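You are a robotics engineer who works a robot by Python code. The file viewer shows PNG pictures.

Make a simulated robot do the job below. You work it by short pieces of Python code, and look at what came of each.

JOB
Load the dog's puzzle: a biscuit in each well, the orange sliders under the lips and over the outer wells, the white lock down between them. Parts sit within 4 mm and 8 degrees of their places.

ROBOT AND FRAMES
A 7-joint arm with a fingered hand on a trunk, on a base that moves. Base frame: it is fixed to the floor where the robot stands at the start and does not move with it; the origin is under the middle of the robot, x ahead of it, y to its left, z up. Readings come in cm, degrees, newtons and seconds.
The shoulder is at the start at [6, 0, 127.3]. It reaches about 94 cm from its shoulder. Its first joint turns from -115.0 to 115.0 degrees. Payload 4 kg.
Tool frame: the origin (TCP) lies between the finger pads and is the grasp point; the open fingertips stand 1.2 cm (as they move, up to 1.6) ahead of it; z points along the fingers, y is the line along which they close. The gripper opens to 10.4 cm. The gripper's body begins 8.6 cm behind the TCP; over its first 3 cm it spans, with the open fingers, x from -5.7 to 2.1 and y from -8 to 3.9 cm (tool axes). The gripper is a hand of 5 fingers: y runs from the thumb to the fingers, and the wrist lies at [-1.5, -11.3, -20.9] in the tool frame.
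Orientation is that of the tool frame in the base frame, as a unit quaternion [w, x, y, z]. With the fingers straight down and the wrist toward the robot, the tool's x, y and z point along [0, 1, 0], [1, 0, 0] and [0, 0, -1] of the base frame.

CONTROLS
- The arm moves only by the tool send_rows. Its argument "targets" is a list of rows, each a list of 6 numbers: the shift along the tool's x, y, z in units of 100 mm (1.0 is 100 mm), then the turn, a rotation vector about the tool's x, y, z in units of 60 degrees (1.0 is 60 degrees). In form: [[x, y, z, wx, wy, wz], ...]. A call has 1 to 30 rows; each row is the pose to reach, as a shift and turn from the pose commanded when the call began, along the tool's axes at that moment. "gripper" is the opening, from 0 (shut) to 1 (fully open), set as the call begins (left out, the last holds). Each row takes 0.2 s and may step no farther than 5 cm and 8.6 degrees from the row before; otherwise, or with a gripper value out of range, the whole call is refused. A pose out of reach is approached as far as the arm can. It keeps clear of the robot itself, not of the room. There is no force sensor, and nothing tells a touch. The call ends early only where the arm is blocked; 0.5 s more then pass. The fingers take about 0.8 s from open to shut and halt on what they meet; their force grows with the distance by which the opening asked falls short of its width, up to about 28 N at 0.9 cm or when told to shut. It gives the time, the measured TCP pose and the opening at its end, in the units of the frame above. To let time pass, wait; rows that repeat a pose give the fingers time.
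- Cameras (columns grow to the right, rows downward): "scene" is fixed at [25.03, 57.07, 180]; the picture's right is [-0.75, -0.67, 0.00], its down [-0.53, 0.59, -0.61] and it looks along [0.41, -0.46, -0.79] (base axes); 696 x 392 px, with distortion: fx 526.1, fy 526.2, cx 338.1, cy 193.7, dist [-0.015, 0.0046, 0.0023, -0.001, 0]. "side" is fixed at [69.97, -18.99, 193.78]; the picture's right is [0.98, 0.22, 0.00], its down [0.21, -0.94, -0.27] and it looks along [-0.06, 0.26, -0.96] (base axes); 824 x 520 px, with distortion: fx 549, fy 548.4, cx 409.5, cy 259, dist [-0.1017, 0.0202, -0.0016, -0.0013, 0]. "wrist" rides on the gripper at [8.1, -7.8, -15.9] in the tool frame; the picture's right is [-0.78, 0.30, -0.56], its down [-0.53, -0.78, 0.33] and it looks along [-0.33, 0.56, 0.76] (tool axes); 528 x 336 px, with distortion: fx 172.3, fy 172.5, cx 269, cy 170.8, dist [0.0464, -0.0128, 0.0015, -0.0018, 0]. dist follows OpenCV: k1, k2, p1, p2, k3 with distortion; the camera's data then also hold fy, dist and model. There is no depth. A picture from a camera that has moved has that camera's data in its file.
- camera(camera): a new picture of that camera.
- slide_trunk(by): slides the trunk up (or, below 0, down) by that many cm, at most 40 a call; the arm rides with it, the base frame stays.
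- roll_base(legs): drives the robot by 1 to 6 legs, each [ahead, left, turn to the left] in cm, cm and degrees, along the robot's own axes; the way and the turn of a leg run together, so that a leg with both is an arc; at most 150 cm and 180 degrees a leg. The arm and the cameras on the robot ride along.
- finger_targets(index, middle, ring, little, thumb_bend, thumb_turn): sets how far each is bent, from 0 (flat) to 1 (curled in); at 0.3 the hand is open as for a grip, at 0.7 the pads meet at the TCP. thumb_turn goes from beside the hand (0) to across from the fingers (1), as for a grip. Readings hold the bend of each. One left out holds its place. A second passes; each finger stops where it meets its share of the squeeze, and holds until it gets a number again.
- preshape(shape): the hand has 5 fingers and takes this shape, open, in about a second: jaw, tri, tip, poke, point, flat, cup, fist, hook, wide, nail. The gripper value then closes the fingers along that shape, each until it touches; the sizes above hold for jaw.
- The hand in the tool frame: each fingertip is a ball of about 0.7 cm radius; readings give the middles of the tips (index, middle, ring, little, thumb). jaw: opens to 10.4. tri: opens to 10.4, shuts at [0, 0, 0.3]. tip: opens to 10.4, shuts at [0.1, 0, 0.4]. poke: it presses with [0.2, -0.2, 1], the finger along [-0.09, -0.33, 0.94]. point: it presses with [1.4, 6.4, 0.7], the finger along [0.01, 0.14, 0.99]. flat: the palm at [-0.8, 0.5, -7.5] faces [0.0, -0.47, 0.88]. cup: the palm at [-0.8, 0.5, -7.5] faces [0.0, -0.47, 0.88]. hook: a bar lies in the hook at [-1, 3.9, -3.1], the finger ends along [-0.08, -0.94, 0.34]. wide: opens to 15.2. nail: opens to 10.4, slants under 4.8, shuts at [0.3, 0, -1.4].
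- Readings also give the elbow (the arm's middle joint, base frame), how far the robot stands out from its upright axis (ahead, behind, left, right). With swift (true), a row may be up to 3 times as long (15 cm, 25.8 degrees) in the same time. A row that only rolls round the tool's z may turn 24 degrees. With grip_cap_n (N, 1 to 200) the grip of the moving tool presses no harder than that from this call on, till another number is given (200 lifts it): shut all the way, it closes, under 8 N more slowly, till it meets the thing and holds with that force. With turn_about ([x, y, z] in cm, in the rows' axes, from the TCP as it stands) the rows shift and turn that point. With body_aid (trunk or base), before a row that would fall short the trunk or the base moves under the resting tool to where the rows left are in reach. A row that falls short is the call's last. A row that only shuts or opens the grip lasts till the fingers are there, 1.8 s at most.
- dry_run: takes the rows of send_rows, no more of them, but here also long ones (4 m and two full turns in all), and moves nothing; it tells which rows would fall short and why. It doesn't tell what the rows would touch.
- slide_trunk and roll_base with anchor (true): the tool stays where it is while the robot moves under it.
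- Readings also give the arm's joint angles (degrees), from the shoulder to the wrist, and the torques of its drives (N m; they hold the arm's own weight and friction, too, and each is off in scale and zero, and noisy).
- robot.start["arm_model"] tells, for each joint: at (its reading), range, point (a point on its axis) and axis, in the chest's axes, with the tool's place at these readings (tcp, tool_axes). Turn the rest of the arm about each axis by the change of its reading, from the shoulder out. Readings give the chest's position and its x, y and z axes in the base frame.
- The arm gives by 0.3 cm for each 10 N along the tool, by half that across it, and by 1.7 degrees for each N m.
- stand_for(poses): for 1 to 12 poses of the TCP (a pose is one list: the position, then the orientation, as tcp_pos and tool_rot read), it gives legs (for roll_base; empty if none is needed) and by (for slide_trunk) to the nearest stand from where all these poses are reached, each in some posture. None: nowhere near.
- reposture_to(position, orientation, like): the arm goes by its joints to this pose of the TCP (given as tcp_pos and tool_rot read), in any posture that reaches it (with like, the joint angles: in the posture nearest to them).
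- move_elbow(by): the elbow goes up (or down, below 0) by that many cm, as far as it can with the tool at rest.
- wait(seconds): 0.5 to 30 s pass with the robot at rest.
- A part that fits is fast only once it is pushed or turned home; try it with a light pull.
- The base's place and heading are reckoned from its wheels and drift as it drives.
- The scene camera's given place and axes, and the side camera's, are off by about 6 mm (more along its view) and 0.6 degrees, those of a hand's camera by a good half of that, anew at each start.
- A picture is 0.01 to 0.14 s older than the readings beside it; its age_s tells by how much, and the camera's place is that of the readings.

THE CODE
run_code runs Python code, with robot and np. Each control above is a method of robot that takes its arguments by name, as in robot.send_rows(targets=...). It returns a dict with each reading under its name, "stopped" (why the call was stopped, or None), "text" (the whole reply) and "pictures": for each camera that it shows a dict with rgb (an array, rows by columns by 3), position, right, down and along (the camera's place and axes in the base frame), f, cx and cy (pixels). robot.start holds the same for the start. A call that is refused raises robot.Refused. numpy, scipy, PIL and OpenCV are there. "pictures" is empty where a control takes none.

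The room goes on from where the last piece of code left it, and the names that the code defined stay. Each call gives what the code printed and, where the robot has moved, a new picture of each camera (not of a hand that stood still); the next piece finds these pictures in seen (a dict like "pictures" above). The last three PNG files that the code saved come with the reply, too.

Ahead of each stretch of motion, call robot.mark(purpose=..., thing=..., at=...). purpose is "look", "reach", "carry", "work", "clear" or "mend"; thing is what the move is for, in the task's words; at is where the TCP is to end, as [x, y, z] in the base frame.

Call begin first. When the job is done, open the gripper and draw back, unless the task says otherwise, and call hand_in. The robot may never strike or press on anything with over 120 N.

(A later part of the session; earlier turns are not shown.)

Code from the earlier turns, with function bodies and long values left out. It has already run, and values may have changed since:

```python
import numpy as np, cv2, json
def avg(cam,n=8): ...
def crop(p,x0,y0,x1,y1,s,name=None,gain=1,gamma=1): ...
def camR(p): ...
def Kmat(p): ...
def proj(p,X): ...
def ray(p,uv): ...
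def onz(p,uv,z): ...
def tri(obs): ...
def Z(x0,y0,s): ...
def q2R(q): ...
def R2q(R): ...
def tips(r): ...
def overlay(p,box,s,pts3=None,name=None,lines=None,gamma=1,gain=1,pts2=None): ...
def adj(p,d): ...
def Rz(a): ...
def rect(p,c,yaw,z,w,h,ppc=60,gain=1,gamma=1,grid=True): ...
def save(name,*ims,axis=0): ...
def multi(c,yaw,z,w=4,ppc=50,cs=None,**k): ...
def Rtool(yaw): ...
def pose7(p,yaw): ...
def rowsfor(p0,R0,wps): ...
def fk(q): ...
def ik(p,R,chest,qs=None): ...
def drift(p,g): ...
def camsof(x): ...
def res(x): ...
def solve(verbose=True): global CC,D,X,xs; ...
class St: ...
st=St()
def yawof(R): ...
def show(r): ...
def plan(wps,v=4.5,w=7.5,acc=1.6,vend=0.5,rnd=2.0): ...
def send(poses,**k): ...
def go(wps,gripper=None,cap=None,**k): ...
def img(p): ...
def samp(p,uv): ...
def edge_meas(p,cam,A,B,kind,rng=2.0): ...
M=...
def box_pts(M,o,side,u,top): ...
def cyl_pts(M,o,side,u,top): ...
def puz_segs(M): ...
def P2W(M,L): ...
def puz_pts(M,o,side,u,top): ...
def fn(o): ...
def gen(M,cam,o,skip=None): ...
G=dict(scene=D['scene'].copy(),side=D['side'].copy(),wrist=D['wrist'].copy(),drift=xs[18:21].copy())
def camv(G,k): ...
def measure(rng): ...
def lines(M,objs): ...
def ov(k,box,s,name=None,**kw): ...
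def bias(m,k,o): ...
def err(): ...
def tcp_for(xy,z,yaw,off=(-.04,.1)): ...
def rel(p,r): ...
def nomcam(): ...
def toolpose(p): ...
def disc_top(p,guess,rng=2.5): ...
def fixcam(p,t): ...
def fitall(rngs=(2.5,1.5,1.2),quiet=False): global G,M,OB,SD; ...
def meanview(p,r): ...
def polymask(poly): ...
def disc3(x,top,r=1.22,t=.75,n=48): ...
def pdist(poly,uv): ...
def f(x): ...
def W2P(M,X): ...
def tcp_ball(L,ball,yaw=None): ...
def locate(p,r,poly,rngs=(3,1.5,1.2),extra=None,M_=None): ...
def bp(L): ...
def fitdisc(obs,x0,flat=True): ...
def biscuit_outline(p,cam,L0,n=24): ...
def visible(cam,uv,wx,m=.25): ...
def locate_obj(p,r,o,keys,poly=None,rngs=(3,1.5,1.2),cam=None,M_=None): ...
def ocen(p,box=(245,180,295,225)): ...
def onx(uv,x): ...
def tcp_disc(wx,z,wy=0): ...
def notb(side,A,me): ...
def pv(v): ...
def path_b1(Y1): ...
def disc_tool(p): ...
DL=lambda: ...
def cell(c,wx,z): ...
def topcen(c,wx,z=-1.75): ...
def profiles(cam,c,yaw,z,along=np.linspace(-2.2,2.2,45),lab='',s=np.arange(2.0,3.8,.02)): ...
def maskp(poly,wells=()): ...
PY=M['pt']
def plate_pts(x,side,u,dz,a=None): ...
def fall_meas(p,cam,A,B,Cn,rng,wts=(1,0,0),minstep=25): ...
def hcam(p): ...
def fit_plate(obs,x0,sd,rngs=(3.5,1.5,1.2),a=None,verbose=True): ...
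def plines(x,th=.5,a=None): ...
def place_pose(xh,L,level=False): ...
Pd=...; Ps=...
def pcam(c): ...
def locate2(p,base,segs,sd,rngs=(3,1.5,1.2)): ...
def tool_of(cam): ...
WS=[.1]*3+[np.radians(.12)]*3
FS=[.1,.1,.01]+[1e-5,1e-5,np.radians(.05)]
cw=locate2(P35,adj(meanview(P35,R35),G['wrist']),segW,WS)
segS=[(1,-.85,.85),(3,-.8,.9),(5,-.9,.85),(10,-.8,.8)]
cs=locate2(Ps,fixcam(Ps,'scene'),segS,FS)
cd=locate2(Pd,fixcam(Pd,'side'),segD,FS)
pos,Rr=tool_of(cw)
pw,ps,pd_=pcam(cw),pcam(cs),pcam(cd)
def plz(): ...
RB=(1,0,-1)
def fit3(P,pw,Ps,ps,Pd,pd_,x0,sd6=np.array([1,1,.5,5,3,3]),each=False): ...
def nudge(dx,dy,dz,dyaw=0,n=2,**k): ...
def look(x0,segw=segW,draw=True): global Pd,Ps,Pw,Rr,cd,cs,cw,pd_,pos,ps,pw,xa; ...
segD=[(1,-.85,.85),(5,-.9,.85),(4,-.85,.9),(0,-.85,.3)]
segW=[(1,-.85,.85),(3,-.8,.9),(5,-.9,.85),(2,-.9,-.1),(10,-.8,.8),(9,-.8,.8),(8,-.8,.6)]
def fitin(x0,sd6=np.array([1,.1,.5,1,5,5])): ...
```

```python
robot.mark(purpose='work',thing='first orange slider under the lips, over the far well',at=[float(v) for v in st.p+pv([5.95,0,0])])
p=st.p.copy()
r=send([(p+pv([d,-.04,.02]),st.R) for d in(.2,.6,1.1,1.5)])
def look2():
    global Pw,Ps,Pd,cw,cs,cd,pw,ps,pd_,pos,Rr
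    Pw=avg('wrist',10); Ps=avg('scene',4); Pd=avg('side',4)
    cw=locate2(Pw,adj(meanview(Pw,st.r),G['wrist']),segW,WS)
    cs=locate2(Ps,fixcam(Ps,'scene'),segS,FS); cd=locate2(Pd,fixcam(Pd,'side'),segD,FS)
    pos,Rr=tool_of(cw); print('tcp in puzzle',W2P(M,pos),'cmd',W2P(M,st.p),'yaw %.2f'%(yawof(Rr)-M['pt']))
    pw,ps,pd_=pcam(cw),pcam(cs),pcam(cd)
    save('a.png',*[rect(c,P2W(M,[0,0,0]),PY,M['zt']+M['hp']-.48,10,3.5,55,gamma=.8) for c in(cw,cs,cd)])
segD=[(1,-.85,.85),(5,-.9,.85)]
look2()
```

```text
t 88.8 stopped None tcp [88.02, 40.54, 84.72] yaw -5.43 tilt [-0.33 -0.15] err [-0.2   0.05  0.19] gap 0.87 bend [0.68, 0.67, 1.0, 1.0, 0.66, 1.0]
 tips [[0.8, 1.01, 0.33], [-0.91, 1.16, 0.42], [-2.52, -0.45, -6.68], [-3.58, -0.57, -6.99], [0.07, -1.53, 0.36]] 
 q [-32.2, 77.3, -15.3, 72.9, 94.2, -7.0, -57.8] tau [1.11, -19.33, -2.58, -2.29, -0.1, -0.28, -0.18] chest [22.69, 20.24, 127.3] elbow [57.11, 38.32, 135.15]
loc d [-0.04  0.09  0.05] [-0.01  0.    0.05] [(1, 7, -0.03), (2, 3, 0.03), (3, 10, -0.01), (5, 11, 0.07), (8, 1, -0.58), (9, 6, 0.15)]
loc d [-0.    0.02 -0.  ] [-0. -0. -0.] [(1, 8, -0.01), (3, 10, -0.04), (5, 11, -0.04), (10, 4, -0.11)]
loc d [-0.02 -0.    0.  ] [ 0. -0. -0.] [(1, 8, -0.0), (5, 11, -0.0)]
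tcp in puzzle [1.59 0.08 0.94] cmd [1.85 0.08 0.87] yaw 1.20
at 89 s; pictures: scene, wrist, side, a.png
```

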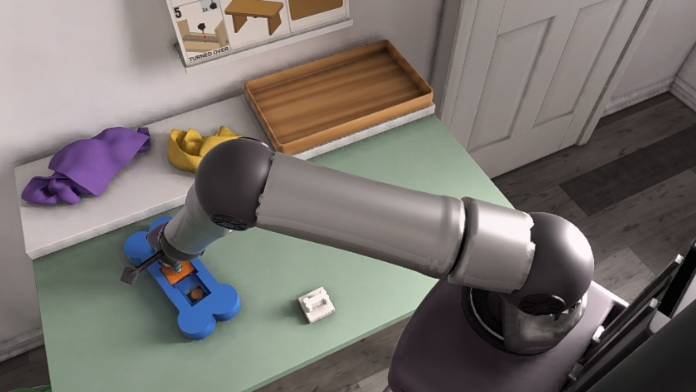

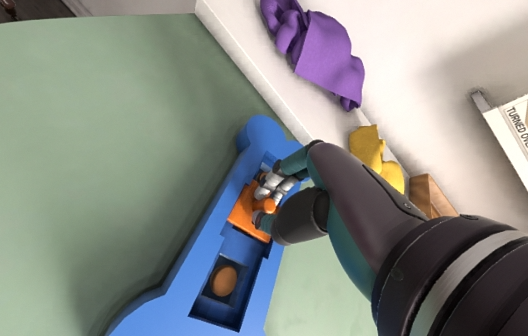

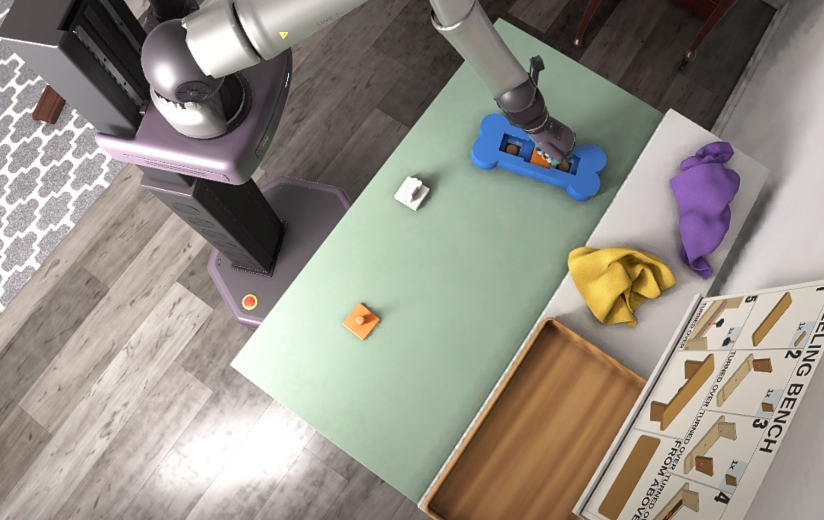

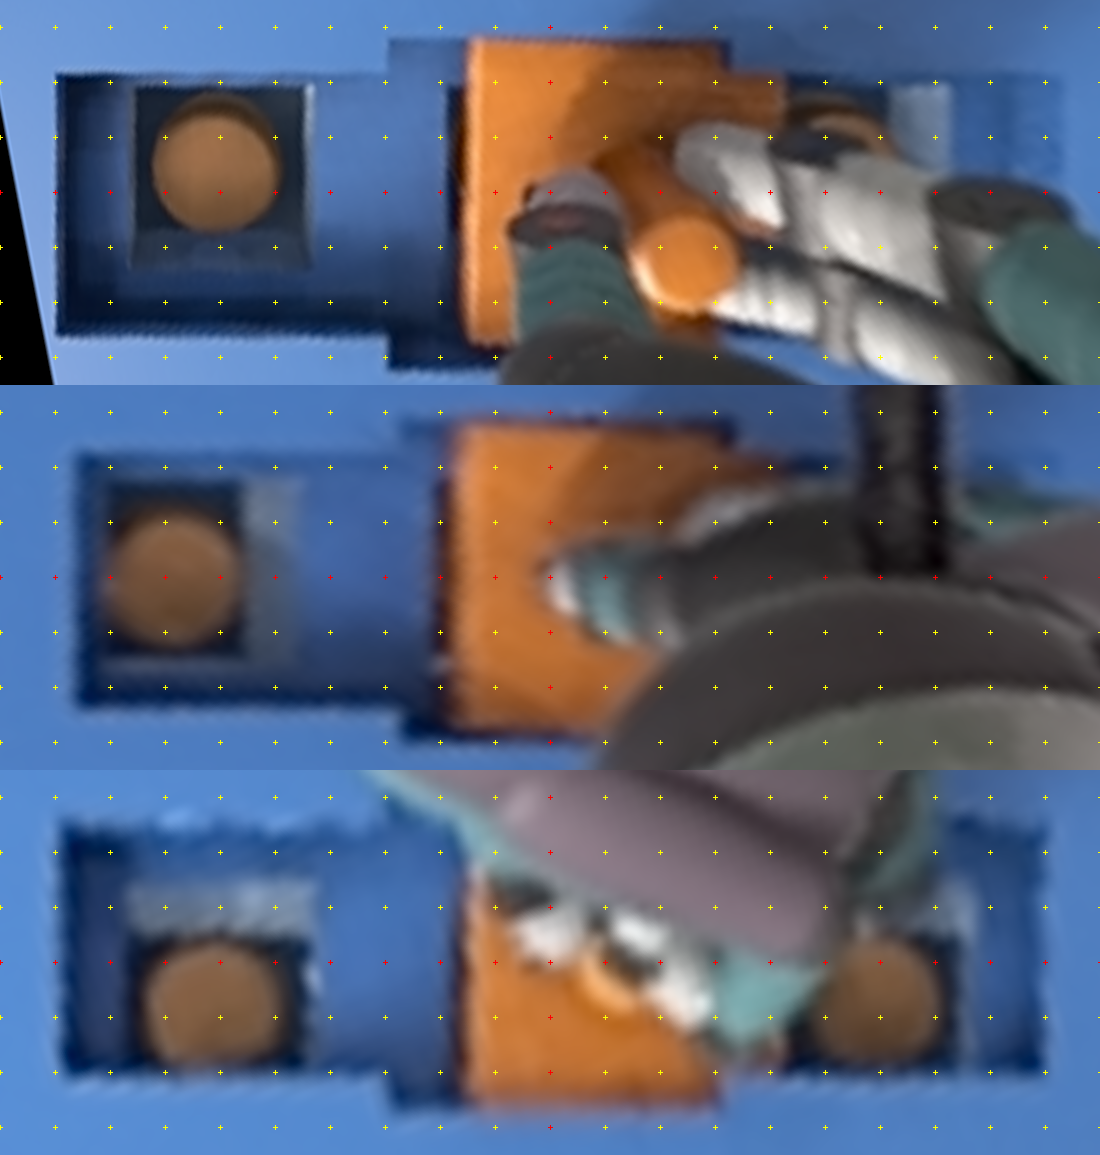

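```python
r=go([(st.p+pv([4.62,0,0]),st.R)],v=1.0,vend=.2,acc=.6)
segW=[(3,-.8,.7),(5,-.5,.85),(6,.2,.9),(7,-.9,-.1),(21,-.3,.3),(23,-.3,.3),(8,-.7,.7),(14,-.7,.7),(13,-.6,.7),(2,-.9,-.5)]
look2()
```

```text
t 90.5 stopped None tcp [92.5, 40.16, 84.72] yaw -5.35 tilt [-0.08 -0.08] err [-0.31  0.21  0.19] gap 0.88 bend [0.68, 0.67, 1.0, 1.0, 0.66, 1.0]
 tips [[0.8, 1.01, 0.33], [-0.91, 1.16, 0.42], [-2.52, -0.45, -6.68], [-3.58, -0.57, -6.99], [0.07, -1.53, 0.36]] 
 q [-20.2, 80.1, 0.0, 61.9, 103.7, -15.5, -83.1] tau [1.46, -20.8, -0.73, -4.06, -0.17, 0.18, -0.2] chest [22.72, 20.2, 127.3] elbow [60.69, 32.16, 133.59]
loc d [0.01 0.04 0.1 ] [-0.02  0.    0.04] [(2, 2, -0.01), (3, 3, 0.12), (5, 2, 0.17), (6, 4, -0.04), (7, 5, 0.08), (8, 5, 0.13), (13, 4, 0.14), (14, 5, 0.08), (21, 1, 0.45), (23, 1, -0.0)]
loc d [-0.01  0.01 -0.  ] [-0. -0.  0.] [(1, 8, -0.06), (3, 10, -0.04), (5, 11, -0.03), (10, 4, 0.19)]
loc d [-0.02 -0.    0.  ] [ 0. -0. -0.] [(1, 8, -0.0), (5, 11, -0.0)]
tcp in puzzle [6.19 0.18 0.96] cmd [6.47 0.08 0.87] yaw 1.30
at 90 s; pictures: scene, wrist, side, a.png
```

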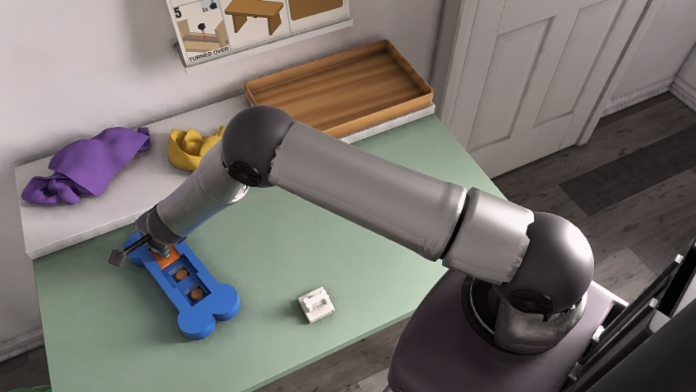

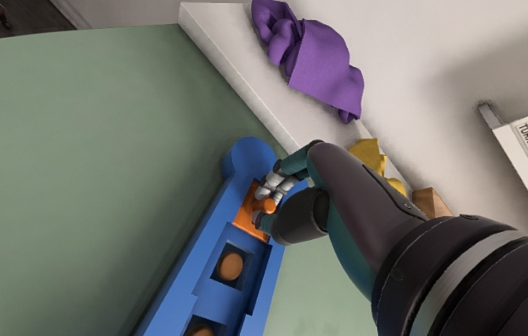

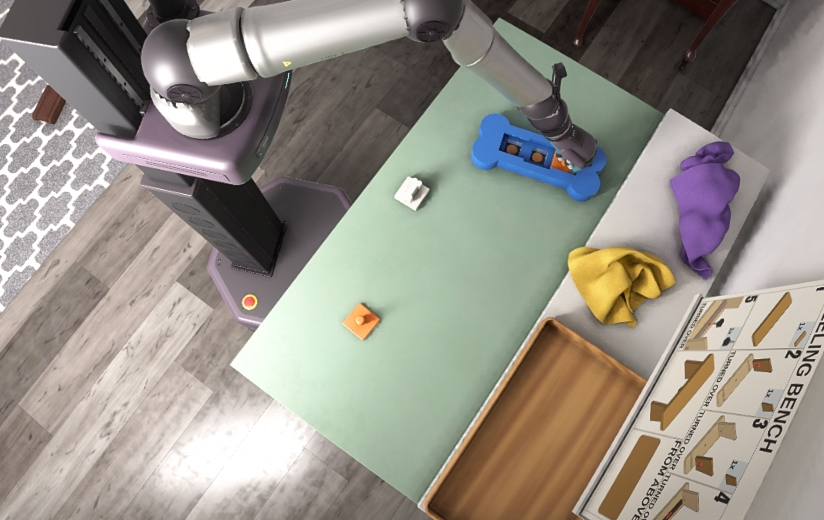

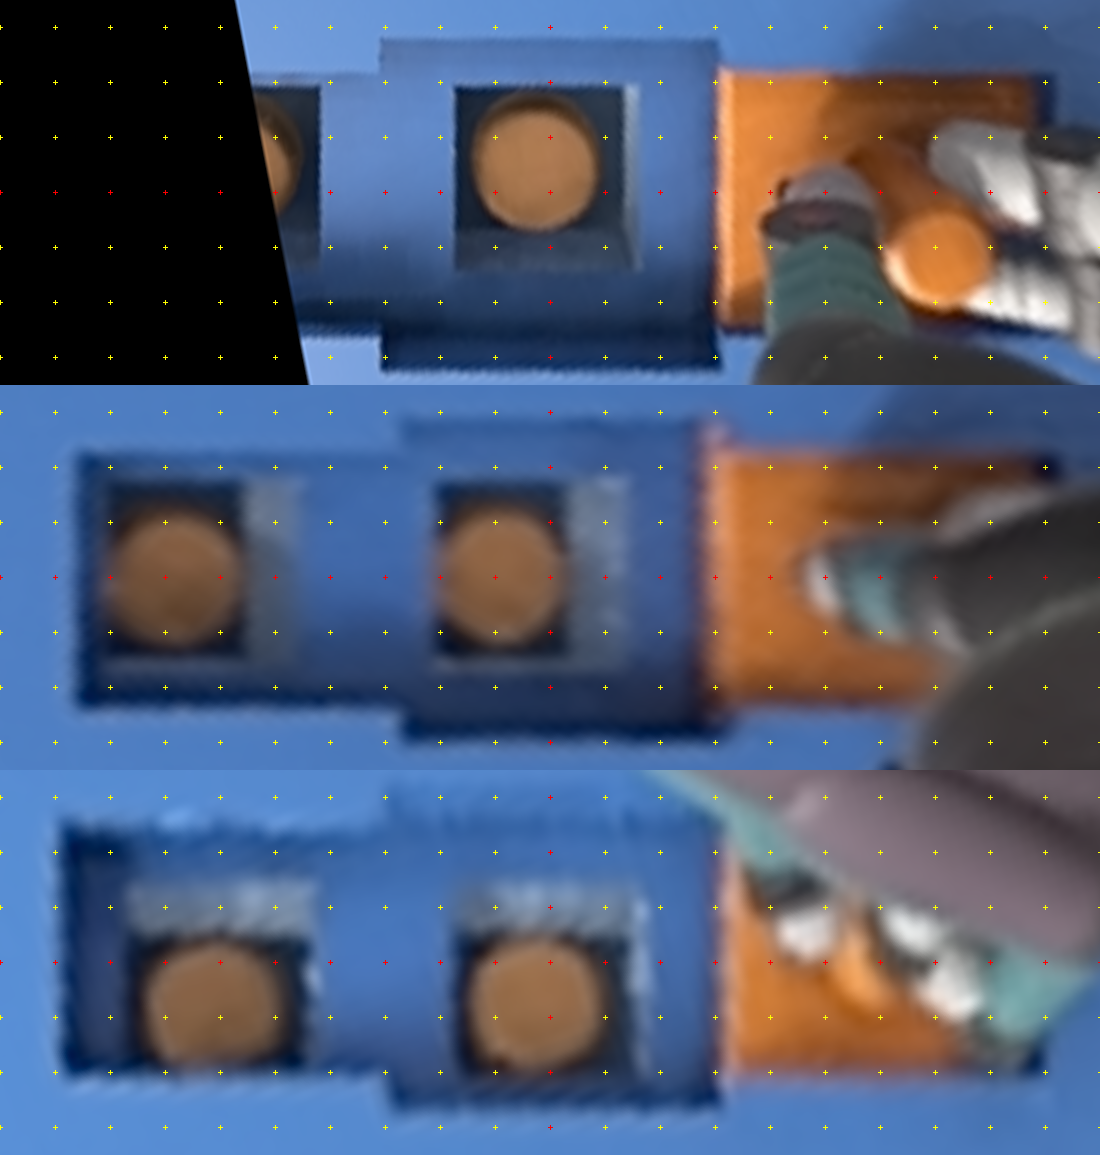

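```python
robot.mark(purpose='clear',thing='first orange slider',at=[float(v) for v in st.p+[0,0,3.5]])
r=send([(st.p+pv([-.12,0,.05]),st.R)]*3,gripper=.28)
S2=np.array([M['s2x'],M['s2y']]); YS=M['s2t']
robot.mark(purpose='reach',thing='second orange slider',at=[float(S2[0]),float(S2[1]),82.25])
poses=plan([(st.p+[0,0,4],st.R),(st.p+[-3,-4,5.3],st.R),([S2[0]+2.5,S2[1]+3,88],YS),([S2[0]+.1,S2[1]-.05,85.3],YS)],v=4.7,rnd=1.6)
d=robot.dry_run(targets=rowsfor(st.p,st.R,poses+[(np.array([*S2,82.1]),Rtool(YS))])); print(len(poses),d['text'])
if d['text'].startswith('every row'):
    r=send(poses,gripper=.33)
    P40=avg('wrist',10); R40=r; Ps=avg('scene'); Pd=avg('side')
    cs=fixcam(Ps,'scene'); cd=fixcam(Pd,'side')
    save('b.png',*[rect(c,P2W(M,[0,0,0]),PY,M['zt']+M['hp']-.48,10,3.5,60,gamma=.8) for c in(cs,cd)])
    c=hcam(P40); x40=fit_plate([(P40,c,[(0,-.5,.9,-.03),(1,-.9,.9,-.05),(2,-.9,.1,-.45)],(1,0,0))],[0,0,80.52-r['tcp_pos'][2],0,0,0],[1,1,.08,5,.2,.2])
    overlay(c,(205,155,305,255),10,None,'a.png',lines=plines(x40),pts2=c['_me']);
```

```text
t 91.7 stopped None tcp [92.51, 40.08, 84.57] yaw -5.35 tilt [-0.08 -0.08] err [-0.18  0.11 -0.01] gap 3.05 bend [0.59, 0.59, 0.97, 0.99, 0.58, 1.0]
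 tips [[0.85, 2.21, 0.39], [-0.89, 2.09, 0.46], [-2.54, -0.7, -5.8], [-3.65, -0.79, -6.6], [0.03, -2.25, 0.35]] 
 q [-20.6, 79.9, -0.6, 62.3, 103.3, -15.2, -82.2] tau [0.67, -22.2, -0.81, -4.05, -0.28, 0.13, -0.21] chest [22.76, 20.22, 127.3] elbow [60.78, 32.54, 133.35]
17 every row is in reach
fingertips at the last pose, as now bent (base frame): [[58.8, -3.8, 81.8], [58.0, -5.3, 81.8], [54.8, -5.5, 88.0], [54.1, -6.5, 88.7], [54.5, -2.6, 81.9]]
t 96.7 stopped None tcp [56.46, -3.77, 85.63] yaw -26.15 tilt [-0.32  0.07] err [-0.24 -0.01  0.33] gap 3.42 bend [0.57, 0.57, 0.95, 0.96, 0.56, 1.0]
 tips [[0.8, 2.44, 0.43], [-0.86, 2.42, 0.44], [-2.5, -0.74, -5.52], [-3.62, -0.83, -6.2], [-0.03, -2.5, 0.3]] 
 q [53.5, 66.7, 3.5, 122.6, -18.0, -44.2, -10.0] tau [0.96, -15.61, 0.34, 2.12, -0.09, -0.66, -0.16] chest [22.6, 19.96, 127.27] elbow [47.45, -5.49, 141.25]
plate [ 0.35 -0.06 -5.49  0.05  0.    0.06] sd [0.03 0.03 0.09 0.38 0.2  0.21]
    [(0, 9, 0.08, 0.07), (1, 11, -0.01, 0.14), (2, 7, 0.08, 0.14)]
at 97 s; pictures: scene, wrist, side, b.png, a.png
```

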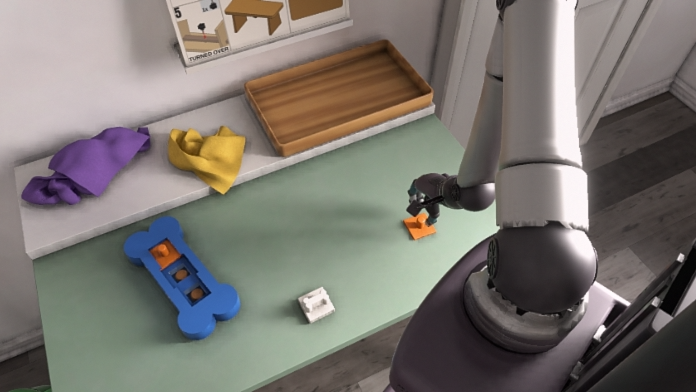

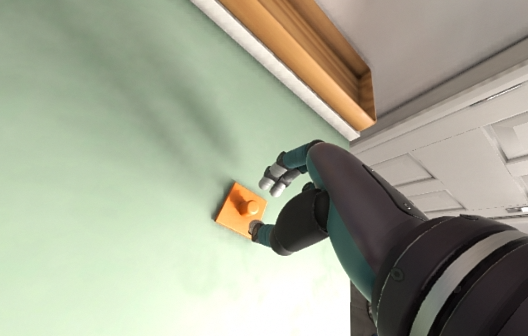

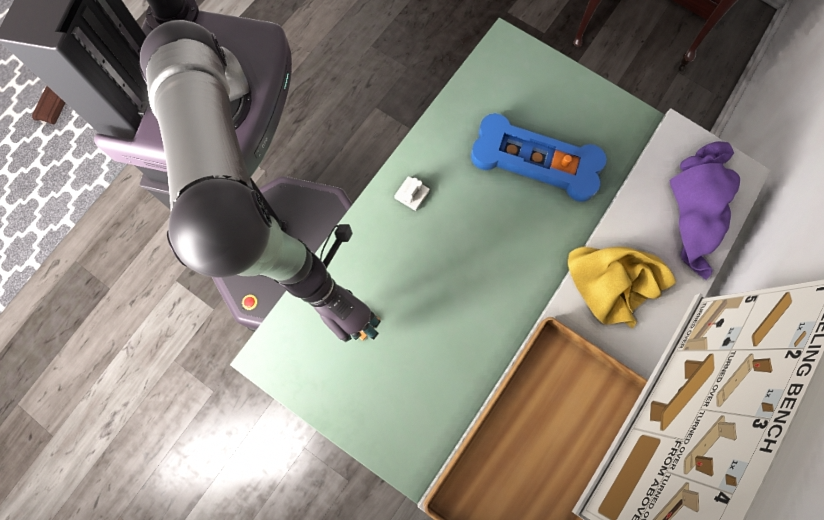

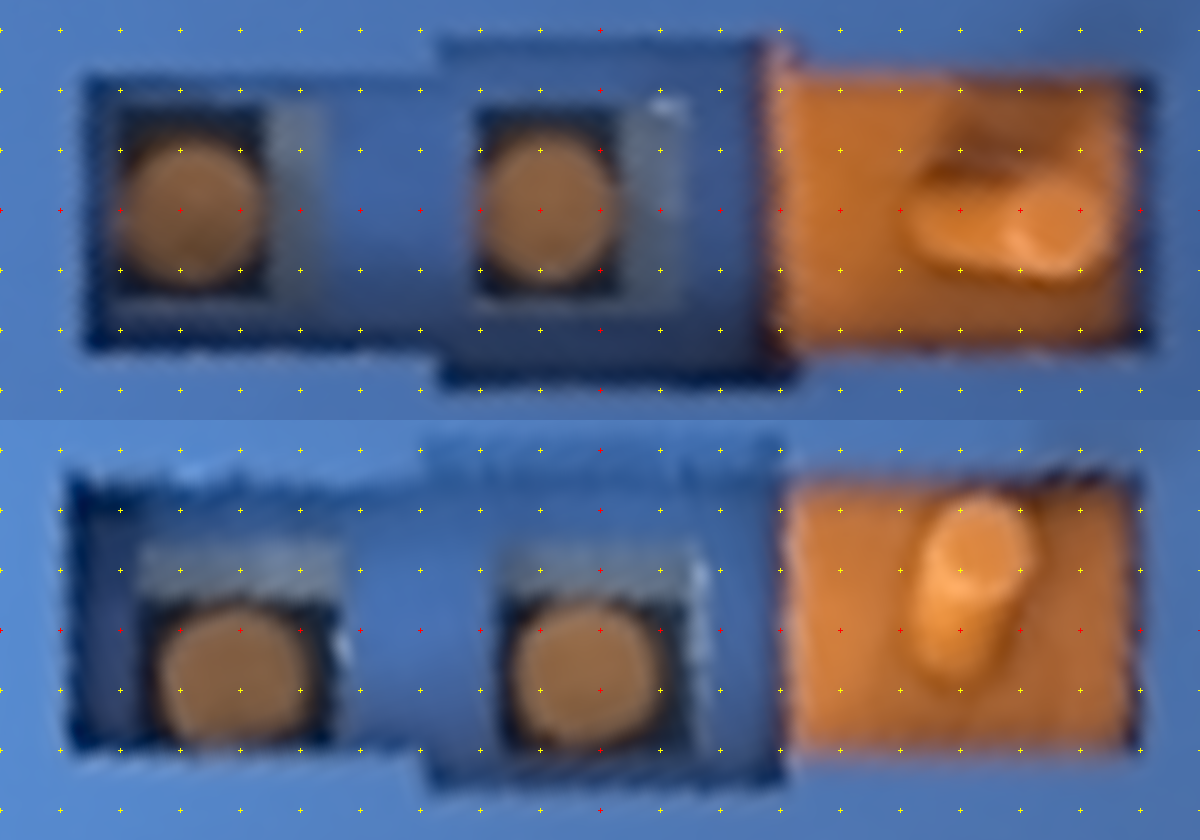

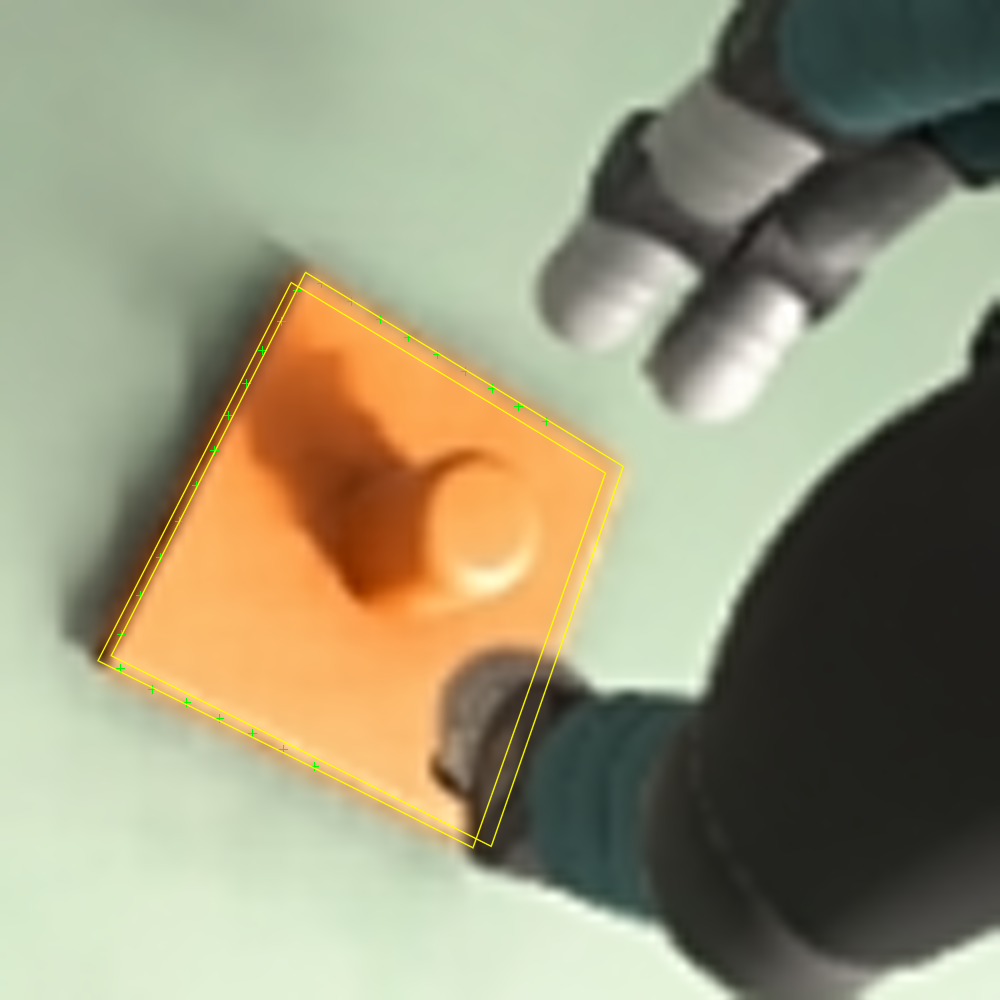

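```python
t=st.p+Rz(YS)@[.12,.18,0]+[0,0,82.25-85.6]; print(t)
r=go([(t+[0,0,1.8],YS),(t,YS)],v=1.2,vend=.25,rnd=.6)
P41=avg('wrist',8); R41=r
c=hcam(P41); x41=fit_plate([(P41,c,[(0,.5,.9,-.03),(1,-.9,.9,-.3),(2,-.9,-.2,-.45),(3,.55,.9,-.03)],RB)],[0,-.1,-1.7,0,0,0],[1,1,.03,5,.2,.2])
overlay(c,(205,155,305,255),10,None,'a.png',lines=plines(x41),pts2=c['_me']); print(toolpose(P41)[0])
```

```text
[56.89 -3.65 81.95]
t 97.9 stopped None tcp [56.77, -3.42, 82.09] yaw -26.15 tilt [-0.32  0.07] err [-0.12  0.23  0.14] gap 3.42 bend [0.57, 0.57, 0.95, 0.96, 0.56, 1.0]
 tips [[0.8, 2.44, 0.43], [-0.86, 2.42, 0.44], [-2.5, -0.74, -5.52], [-3.62, -0.83, -6.2], [-0.03, -2.5, 0.3]] 
 q [52.4, 73.2, 3.2, 118.3, -17.1, -46.4, -10.6] tau [-0.1, -14.66, 0.44, 1.88, -0.11, -0.71, -0.25] chest [22.61, 19.95, 127.27] elbow [49.02, -6.1, 137.19]
plate [ 0.01 -0.39 -1.7   0.3   0.07 -0.01] sd [0.02 0.02 0.03 0.4  0.21 0.2 ]
    [(0, 3, -0.14, 0.21), (1, 11, 0.03, 0.22), (2, 5, -0.04, 0.09), (3, 3, 0.14, 0.09)]
[56.74 -3.58 82.05]
at 98 s; pictures: scene, wrist, side, a.png
```

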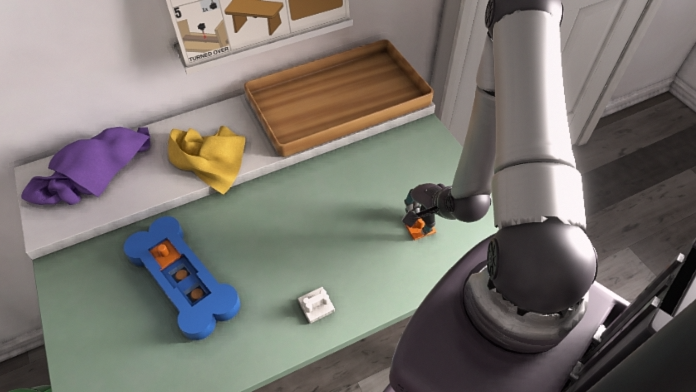

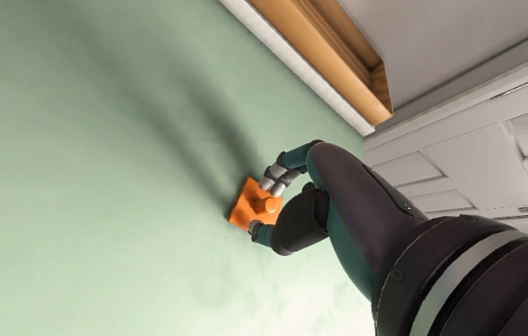

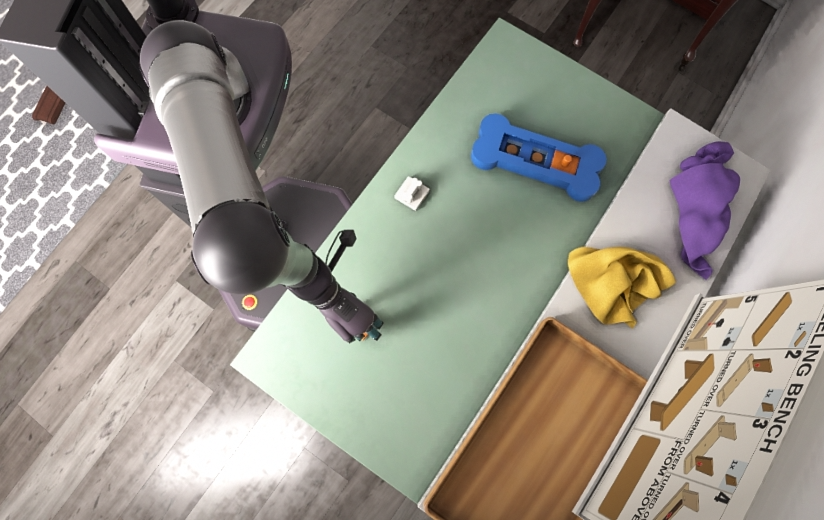

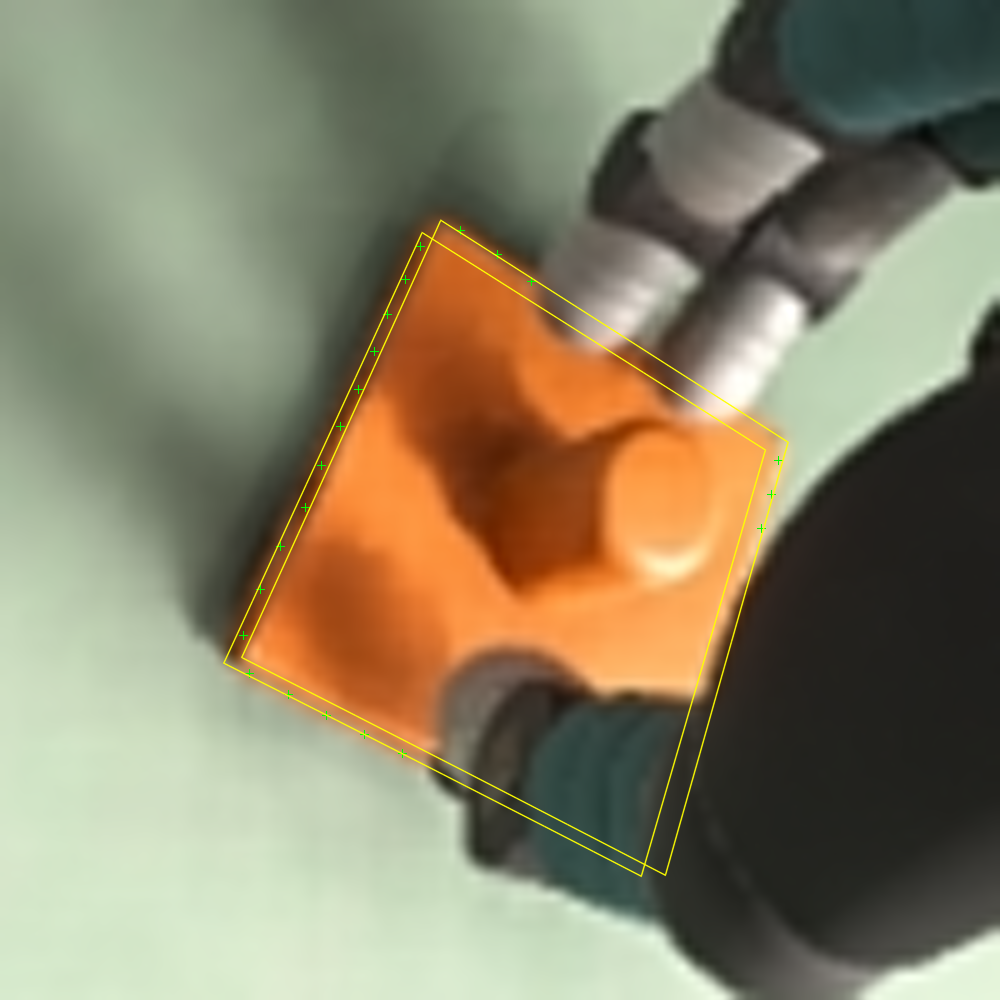

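```python
t=st.p+Rz(YS)@[0,-.17,.2]
r=send([(t,st.R)]*7,gripper=0.0,grip_cap_n=7)
robot.mark(purpose='carry',thing='second orange slider to the gap in the lips',at=[float(v) for v in P2W(M,[0,0,1.0])])
p=st.p.copy()
r=send([(p+[0,0,h],st.R) for h in(.5,1.3,2.2)])
P42=avg('wrist'); R42=r
c=hcam(P42); x42=fit_plate([(P42,c,[(0,.65,.9,-.03),(1,-.9,.9,-.3),(2,-.9,.85,-.45),(3,.75,.9,-.03)],RB)],[-.1,-.12,-1.6,0,0,0],[1,1,.06,5,2,2])
overlay(c,(215,160,295,250),10,None,'a.png',lines=plines(x42),pts2=c['_me']);
```

```text
t 100.0 stopped None tcp [56.77, -3.62, 82.37] yaw -26.15 tilt [-0.16  0.04] err [-0.05  0.18  0.22] gap 0.98 bend [0.67, 0.67, 0.98, 1.0, 0.65, 1.0]
 tips [[0.82, 1.03, 0.45], [-0.94, 1.11, 0.45], [-2.49, -0.73, -5.99], [-3.61, -0.81, -6.62], [0.04, -1.51, 0.31]] 
 q [52.7, 72.7, 3.1, 118.5, -17.5, -46.2, -10.4] tau [0.77, -15.11, -0.05, 1.75, -0.22, -0.53, -0.15] chest [22.61, 19.95, 127.27] elbow [48.72, -6.38, 137.58]
t 101.2 stopped None tcp [56.42, -3.64, 84.47] yaw -26.15 tilt [-0.32  0.07] err [-0.4   0.16  0.12] gap 1.02 bend [0.68, 0.67, 1.0, 1.0, 0.64, 1.0]
 tips [[0.88, 1.02, 0.34], [-0.94, 1.11, 0.45], [-2.63, -0.44, -6.55], [-3.74, -0.68, -6.94], [0.04, -1.51, 0.31]] 
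 q [52.9, 68.9, 3.2, 121.2, -17.7, -45.1, -9.9] tau [1.1, -15.31, -0.09, 1.94, -0.2, -0.54, -0.13] chest [22.61, 19.95, 127.27] elbow [48.29, -6.01, 140.06]
plate [-0.21 -0.02 -1.59 -2.78  0.56  2.27] sd [0.02 0.02 0.06 0.33 0.68 0.91]
    [(0, 2, 0.02, 0.03), (1, 11, -0.01, 0.17), (2, 11, 0.0, 0.08), (3, 2, -0.09, 0.15)]
at 101 s; pictures: scene, wrist, side, a.png
```

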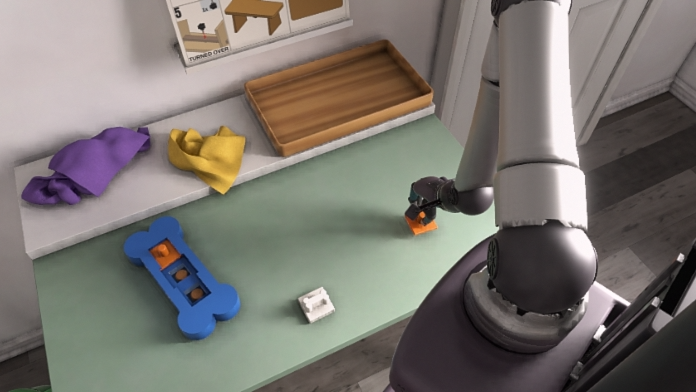

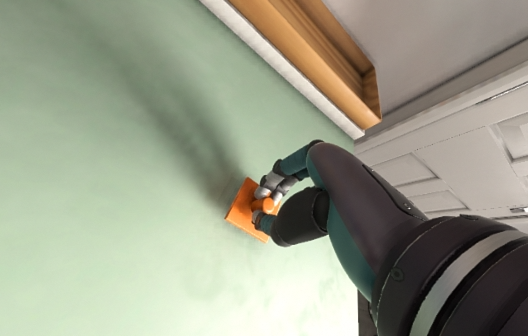

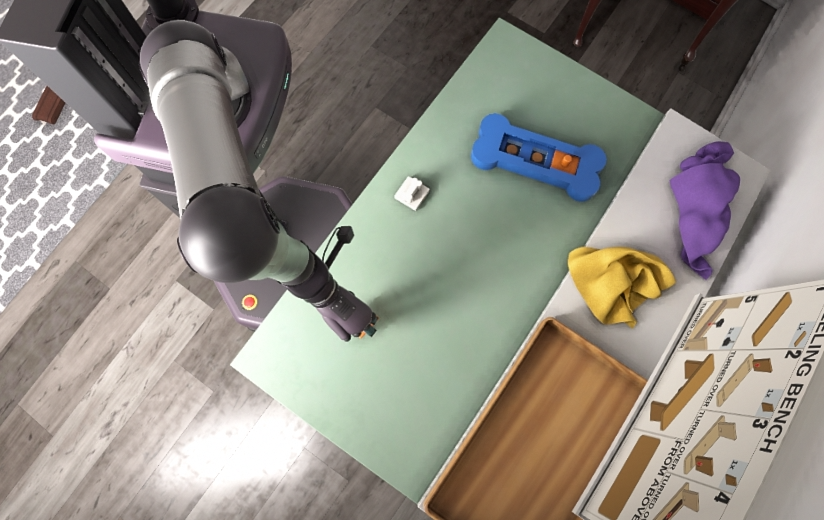

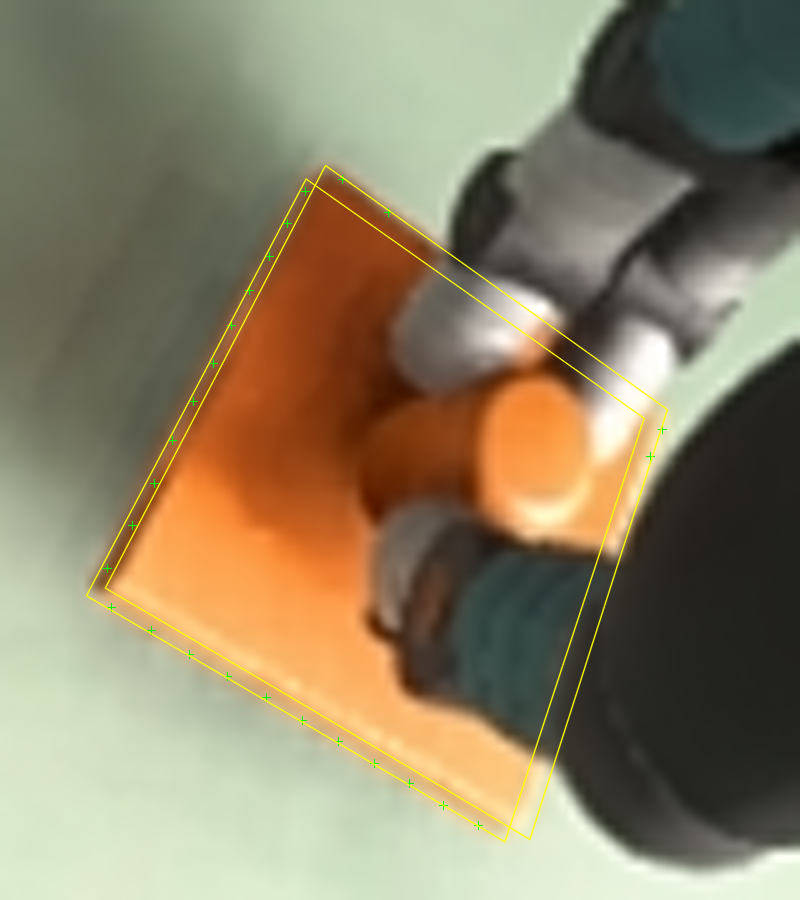

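```python
h,Rh=place_pose([-.19,-.07,-1.58,-1.8,0,0],[0,0,1.0]); print(h,yawof(Rh))
h=h+pv([.08,-.17,0])
poses=plan([(st.p+[1.2,2,3.8],st.R),(h+[-1.5,-3,2.4],Rh),(h,Rh)],v=4.2,acc=1.2,vend=.3)
d=robot.dry_run(targets=rowsfor(st.p,st.R,poses)); print(len(poses),d['text'])
segW=[(1,-.85,.85),(3,-.8,.9),(5,-.9,.85),(2,-.9,-.3),(10,-.8,.8),(9,-.8,.8),(8,-.8,.6)]
if d['text'].startswith('every row'):
    r=send(poses)
    look([0,0,1.05,0,0,0],segw=segW)
```

```text
[86.57 40.68 86.24] -4.874898593258308
18 every row is in reach
fingertips at the last pose, as now bent (base frame): [[87.6, 41.5, 85.9], [87.5, 39.7, 85.9], [85.8, 38.1, 92.8], [85.6, 37.0, 93.3], [85.0, 40.9, 86.0]]
t 106.1 stopped None tcp [86.48, 40.68, 86.37] yaw -4.78 tilt [-0.32  0.01] err [-0.15  0.18  0.13] gap 0.95 bend [0.68, 0.67, 1.0, 1.0, 0.64, 1.0]
 tips [[0.88, 1.02, 0.34], [-0.85, 0.99, 0.4], [-2.63, -0.44, -6.55], [-3.74, -0.68, -6.94], [0.04, -1.51, 0.31]] 
 q [-20.5, 72.4, 3.8, 78.1, 75.8, -19.1, -55.3] tau [1.22, -21.19, -0.15, -2.59, -0.4, -0.24, -0.16] chest [22.68, 20.34, 127.26] elbow [59.71, 31.91, 137.62]
loc d [-0.11 -0.02  0.08] [ 0.03 -0.01  0.05] [(1, 8, -0.03), (2, 3, 0.06), (3, 10, -0.02), (5, 11, 0.05), (8, 5, -0.13), (9, 6, 0.09), (10, 5, 0.04)]
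loc d [-0.01  0.01 -0.  ] [-0. -0.  0.] [(1, 8, -0.05), (3, 10, -0.05), (5, 11, -0.04), (10, 4, 0.17)]
loc d [-0.02 -0.    0.  ] [ 0. -0. -0.] [(1, 8, -0.0), (5, 11, -0.0)]
tcp in puzzle [0.08 0.13 2.58] cmd [ 0.27 -0.09  2.58] yaw 1.85
plate [-0.16  0.12  0.91 -0.08  1.58  1.98] sd [0.01 0.01 0.03 0.28 0.64 0.57]
    [(0, 2, -0.04, 0.11), (2, 11, 0.14, 0.13), (3, 4, -0.09, 0.21)]
    [(1, 11, -0.05, 0.24)]
    [(1, 11, -0.15, 0.19), (2, 11, -0.07, 0.06), (3, 5, -0.28, 0.07)]
    [(0, 3, 0.03, 0.08), (2, 9, -0.34, 0.05), (3, 11, -0.06, 0.03)]
at 106 s; pictures: scene, wrist, side, a.png, b.png
```

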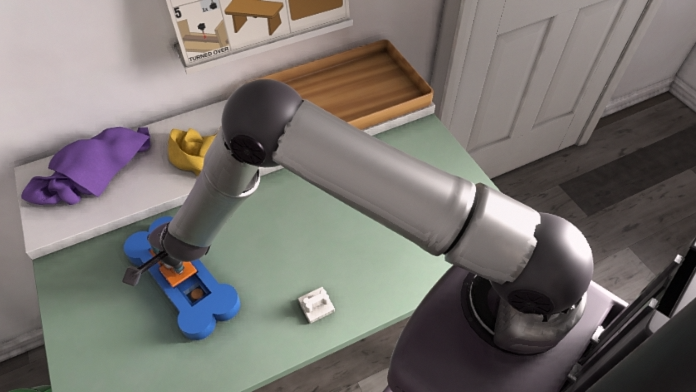

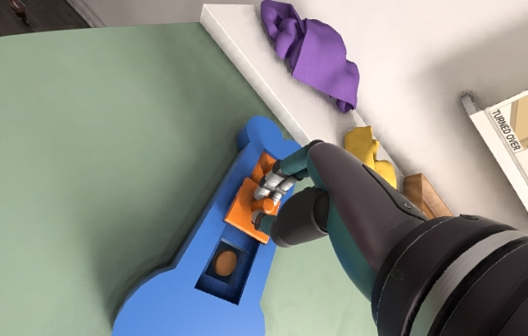

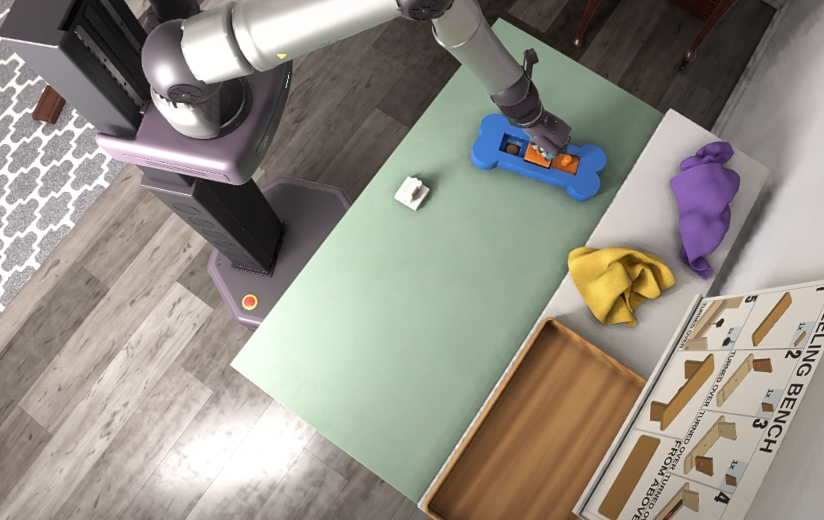

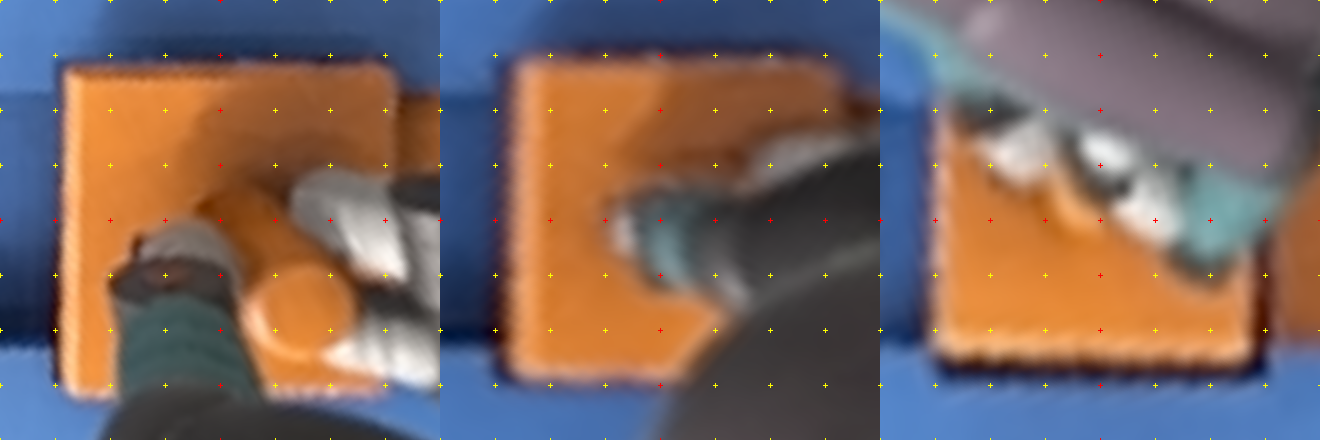

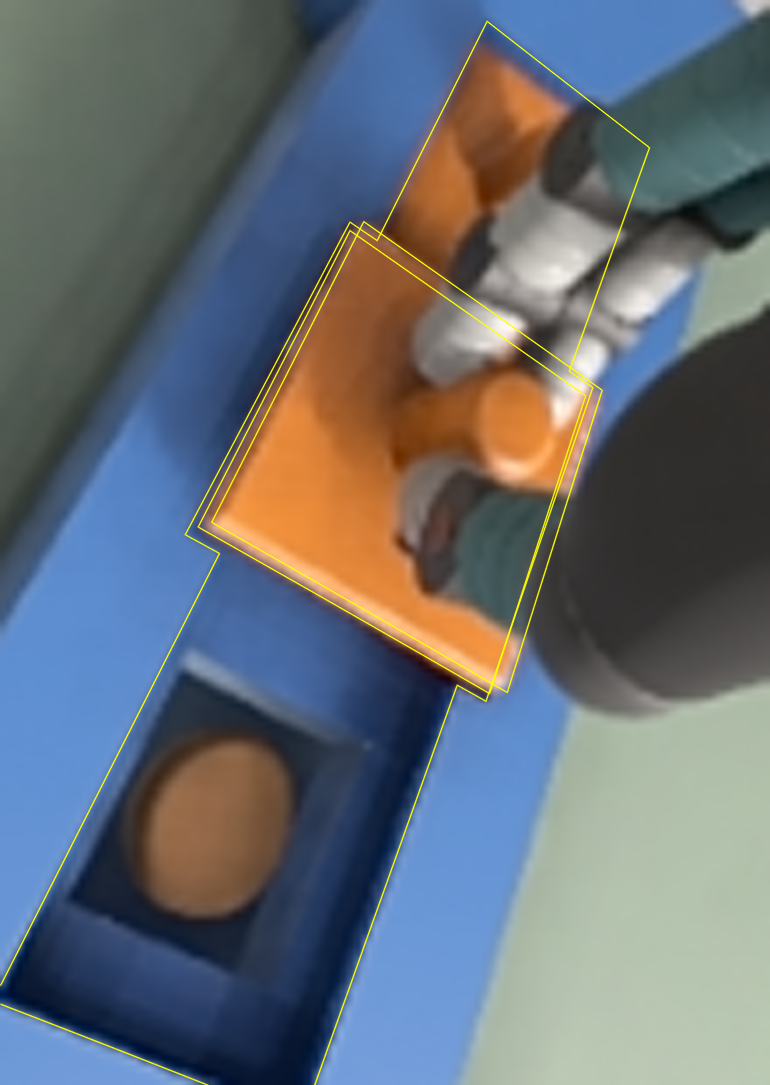

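```python
r=nudge(.17,-.06,-.28,0)
look([0,0,.65,0,1,1],segw=segW)
```

```text
t 106.8 stopped None tcp [86.7, 40.62, 85.99] yaw -4.78 tilt [-0.32  0.01] err [-0.09  0.2   0.03] gap 0.95 bend [0.68, 0.67, 1.0, 1.0, 0.64, 1.0]
 tips [[0.88, 1.02, 0.34], [-0.85, 0.99, 0.4], [-2.63, -0.44, -6.55], [-3.74, -0.68, -6.94], [0.04, -1.51, 0.31]] 
 q [-20.4, 72.9, 3.8, 77.5, 75.8, -19.0, -55.5] tau [0.84, -20.13, -0.34, -3.58, -0.3, -0.34, -0.1] chest [22.69, 20.34, 127.26] elbow [59.96, 31.86, 137.51]
loc d [-0.03  0.03  0.05] [ 0.   -0.02  0.02] [(1, 8, 0.06), (2, 3, 0.04), (3, 10, 0.01), (5, 11, 0.05), (8, 4, -0.13), (9, 6, 0.05), (10, 6, -0.19)]
loc d [-0.01  0.01 -0.  ] [-0. -0.  0.] [(1, 8, -0.05), (3, 10, -0.05), (5, 11, -0.04), (10, 5, 0.15)]
loc d [-0.02 -0.01  0.  ] [ 0. -0. -0.] [(1, 8, -0.0), (5, 11, 0.0)]
tcp in puzzle [ 0.28 -0.01  2.29] cmd [ 0.44 -0.15  2.3 ] yaw 1.83
plate [ 0.03 -0.02  0.68 -0.15  1.64  2.22] sd [0.01 0.01 0.03 0.26 0.61 0.57]
    [(0, 2, 0.14, 0.14), (2, 11, 0.07, 0.12), (3, 4, 0.1, 0.26)]
    [(1, 11, -0.08, 0.26)]
    [(1, 11, 0.12, 0.12), (2, 11, -0.05, 0.05), (3, 5, -0.2, 0.06)]
    [(0, 3, -0.05, 0.07), (2, 9, -0.1, 0.11), (3, 11, 0.09, 0.08)]
at 107 s; pictures: scene, wrist, side, a.png, b.png
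```

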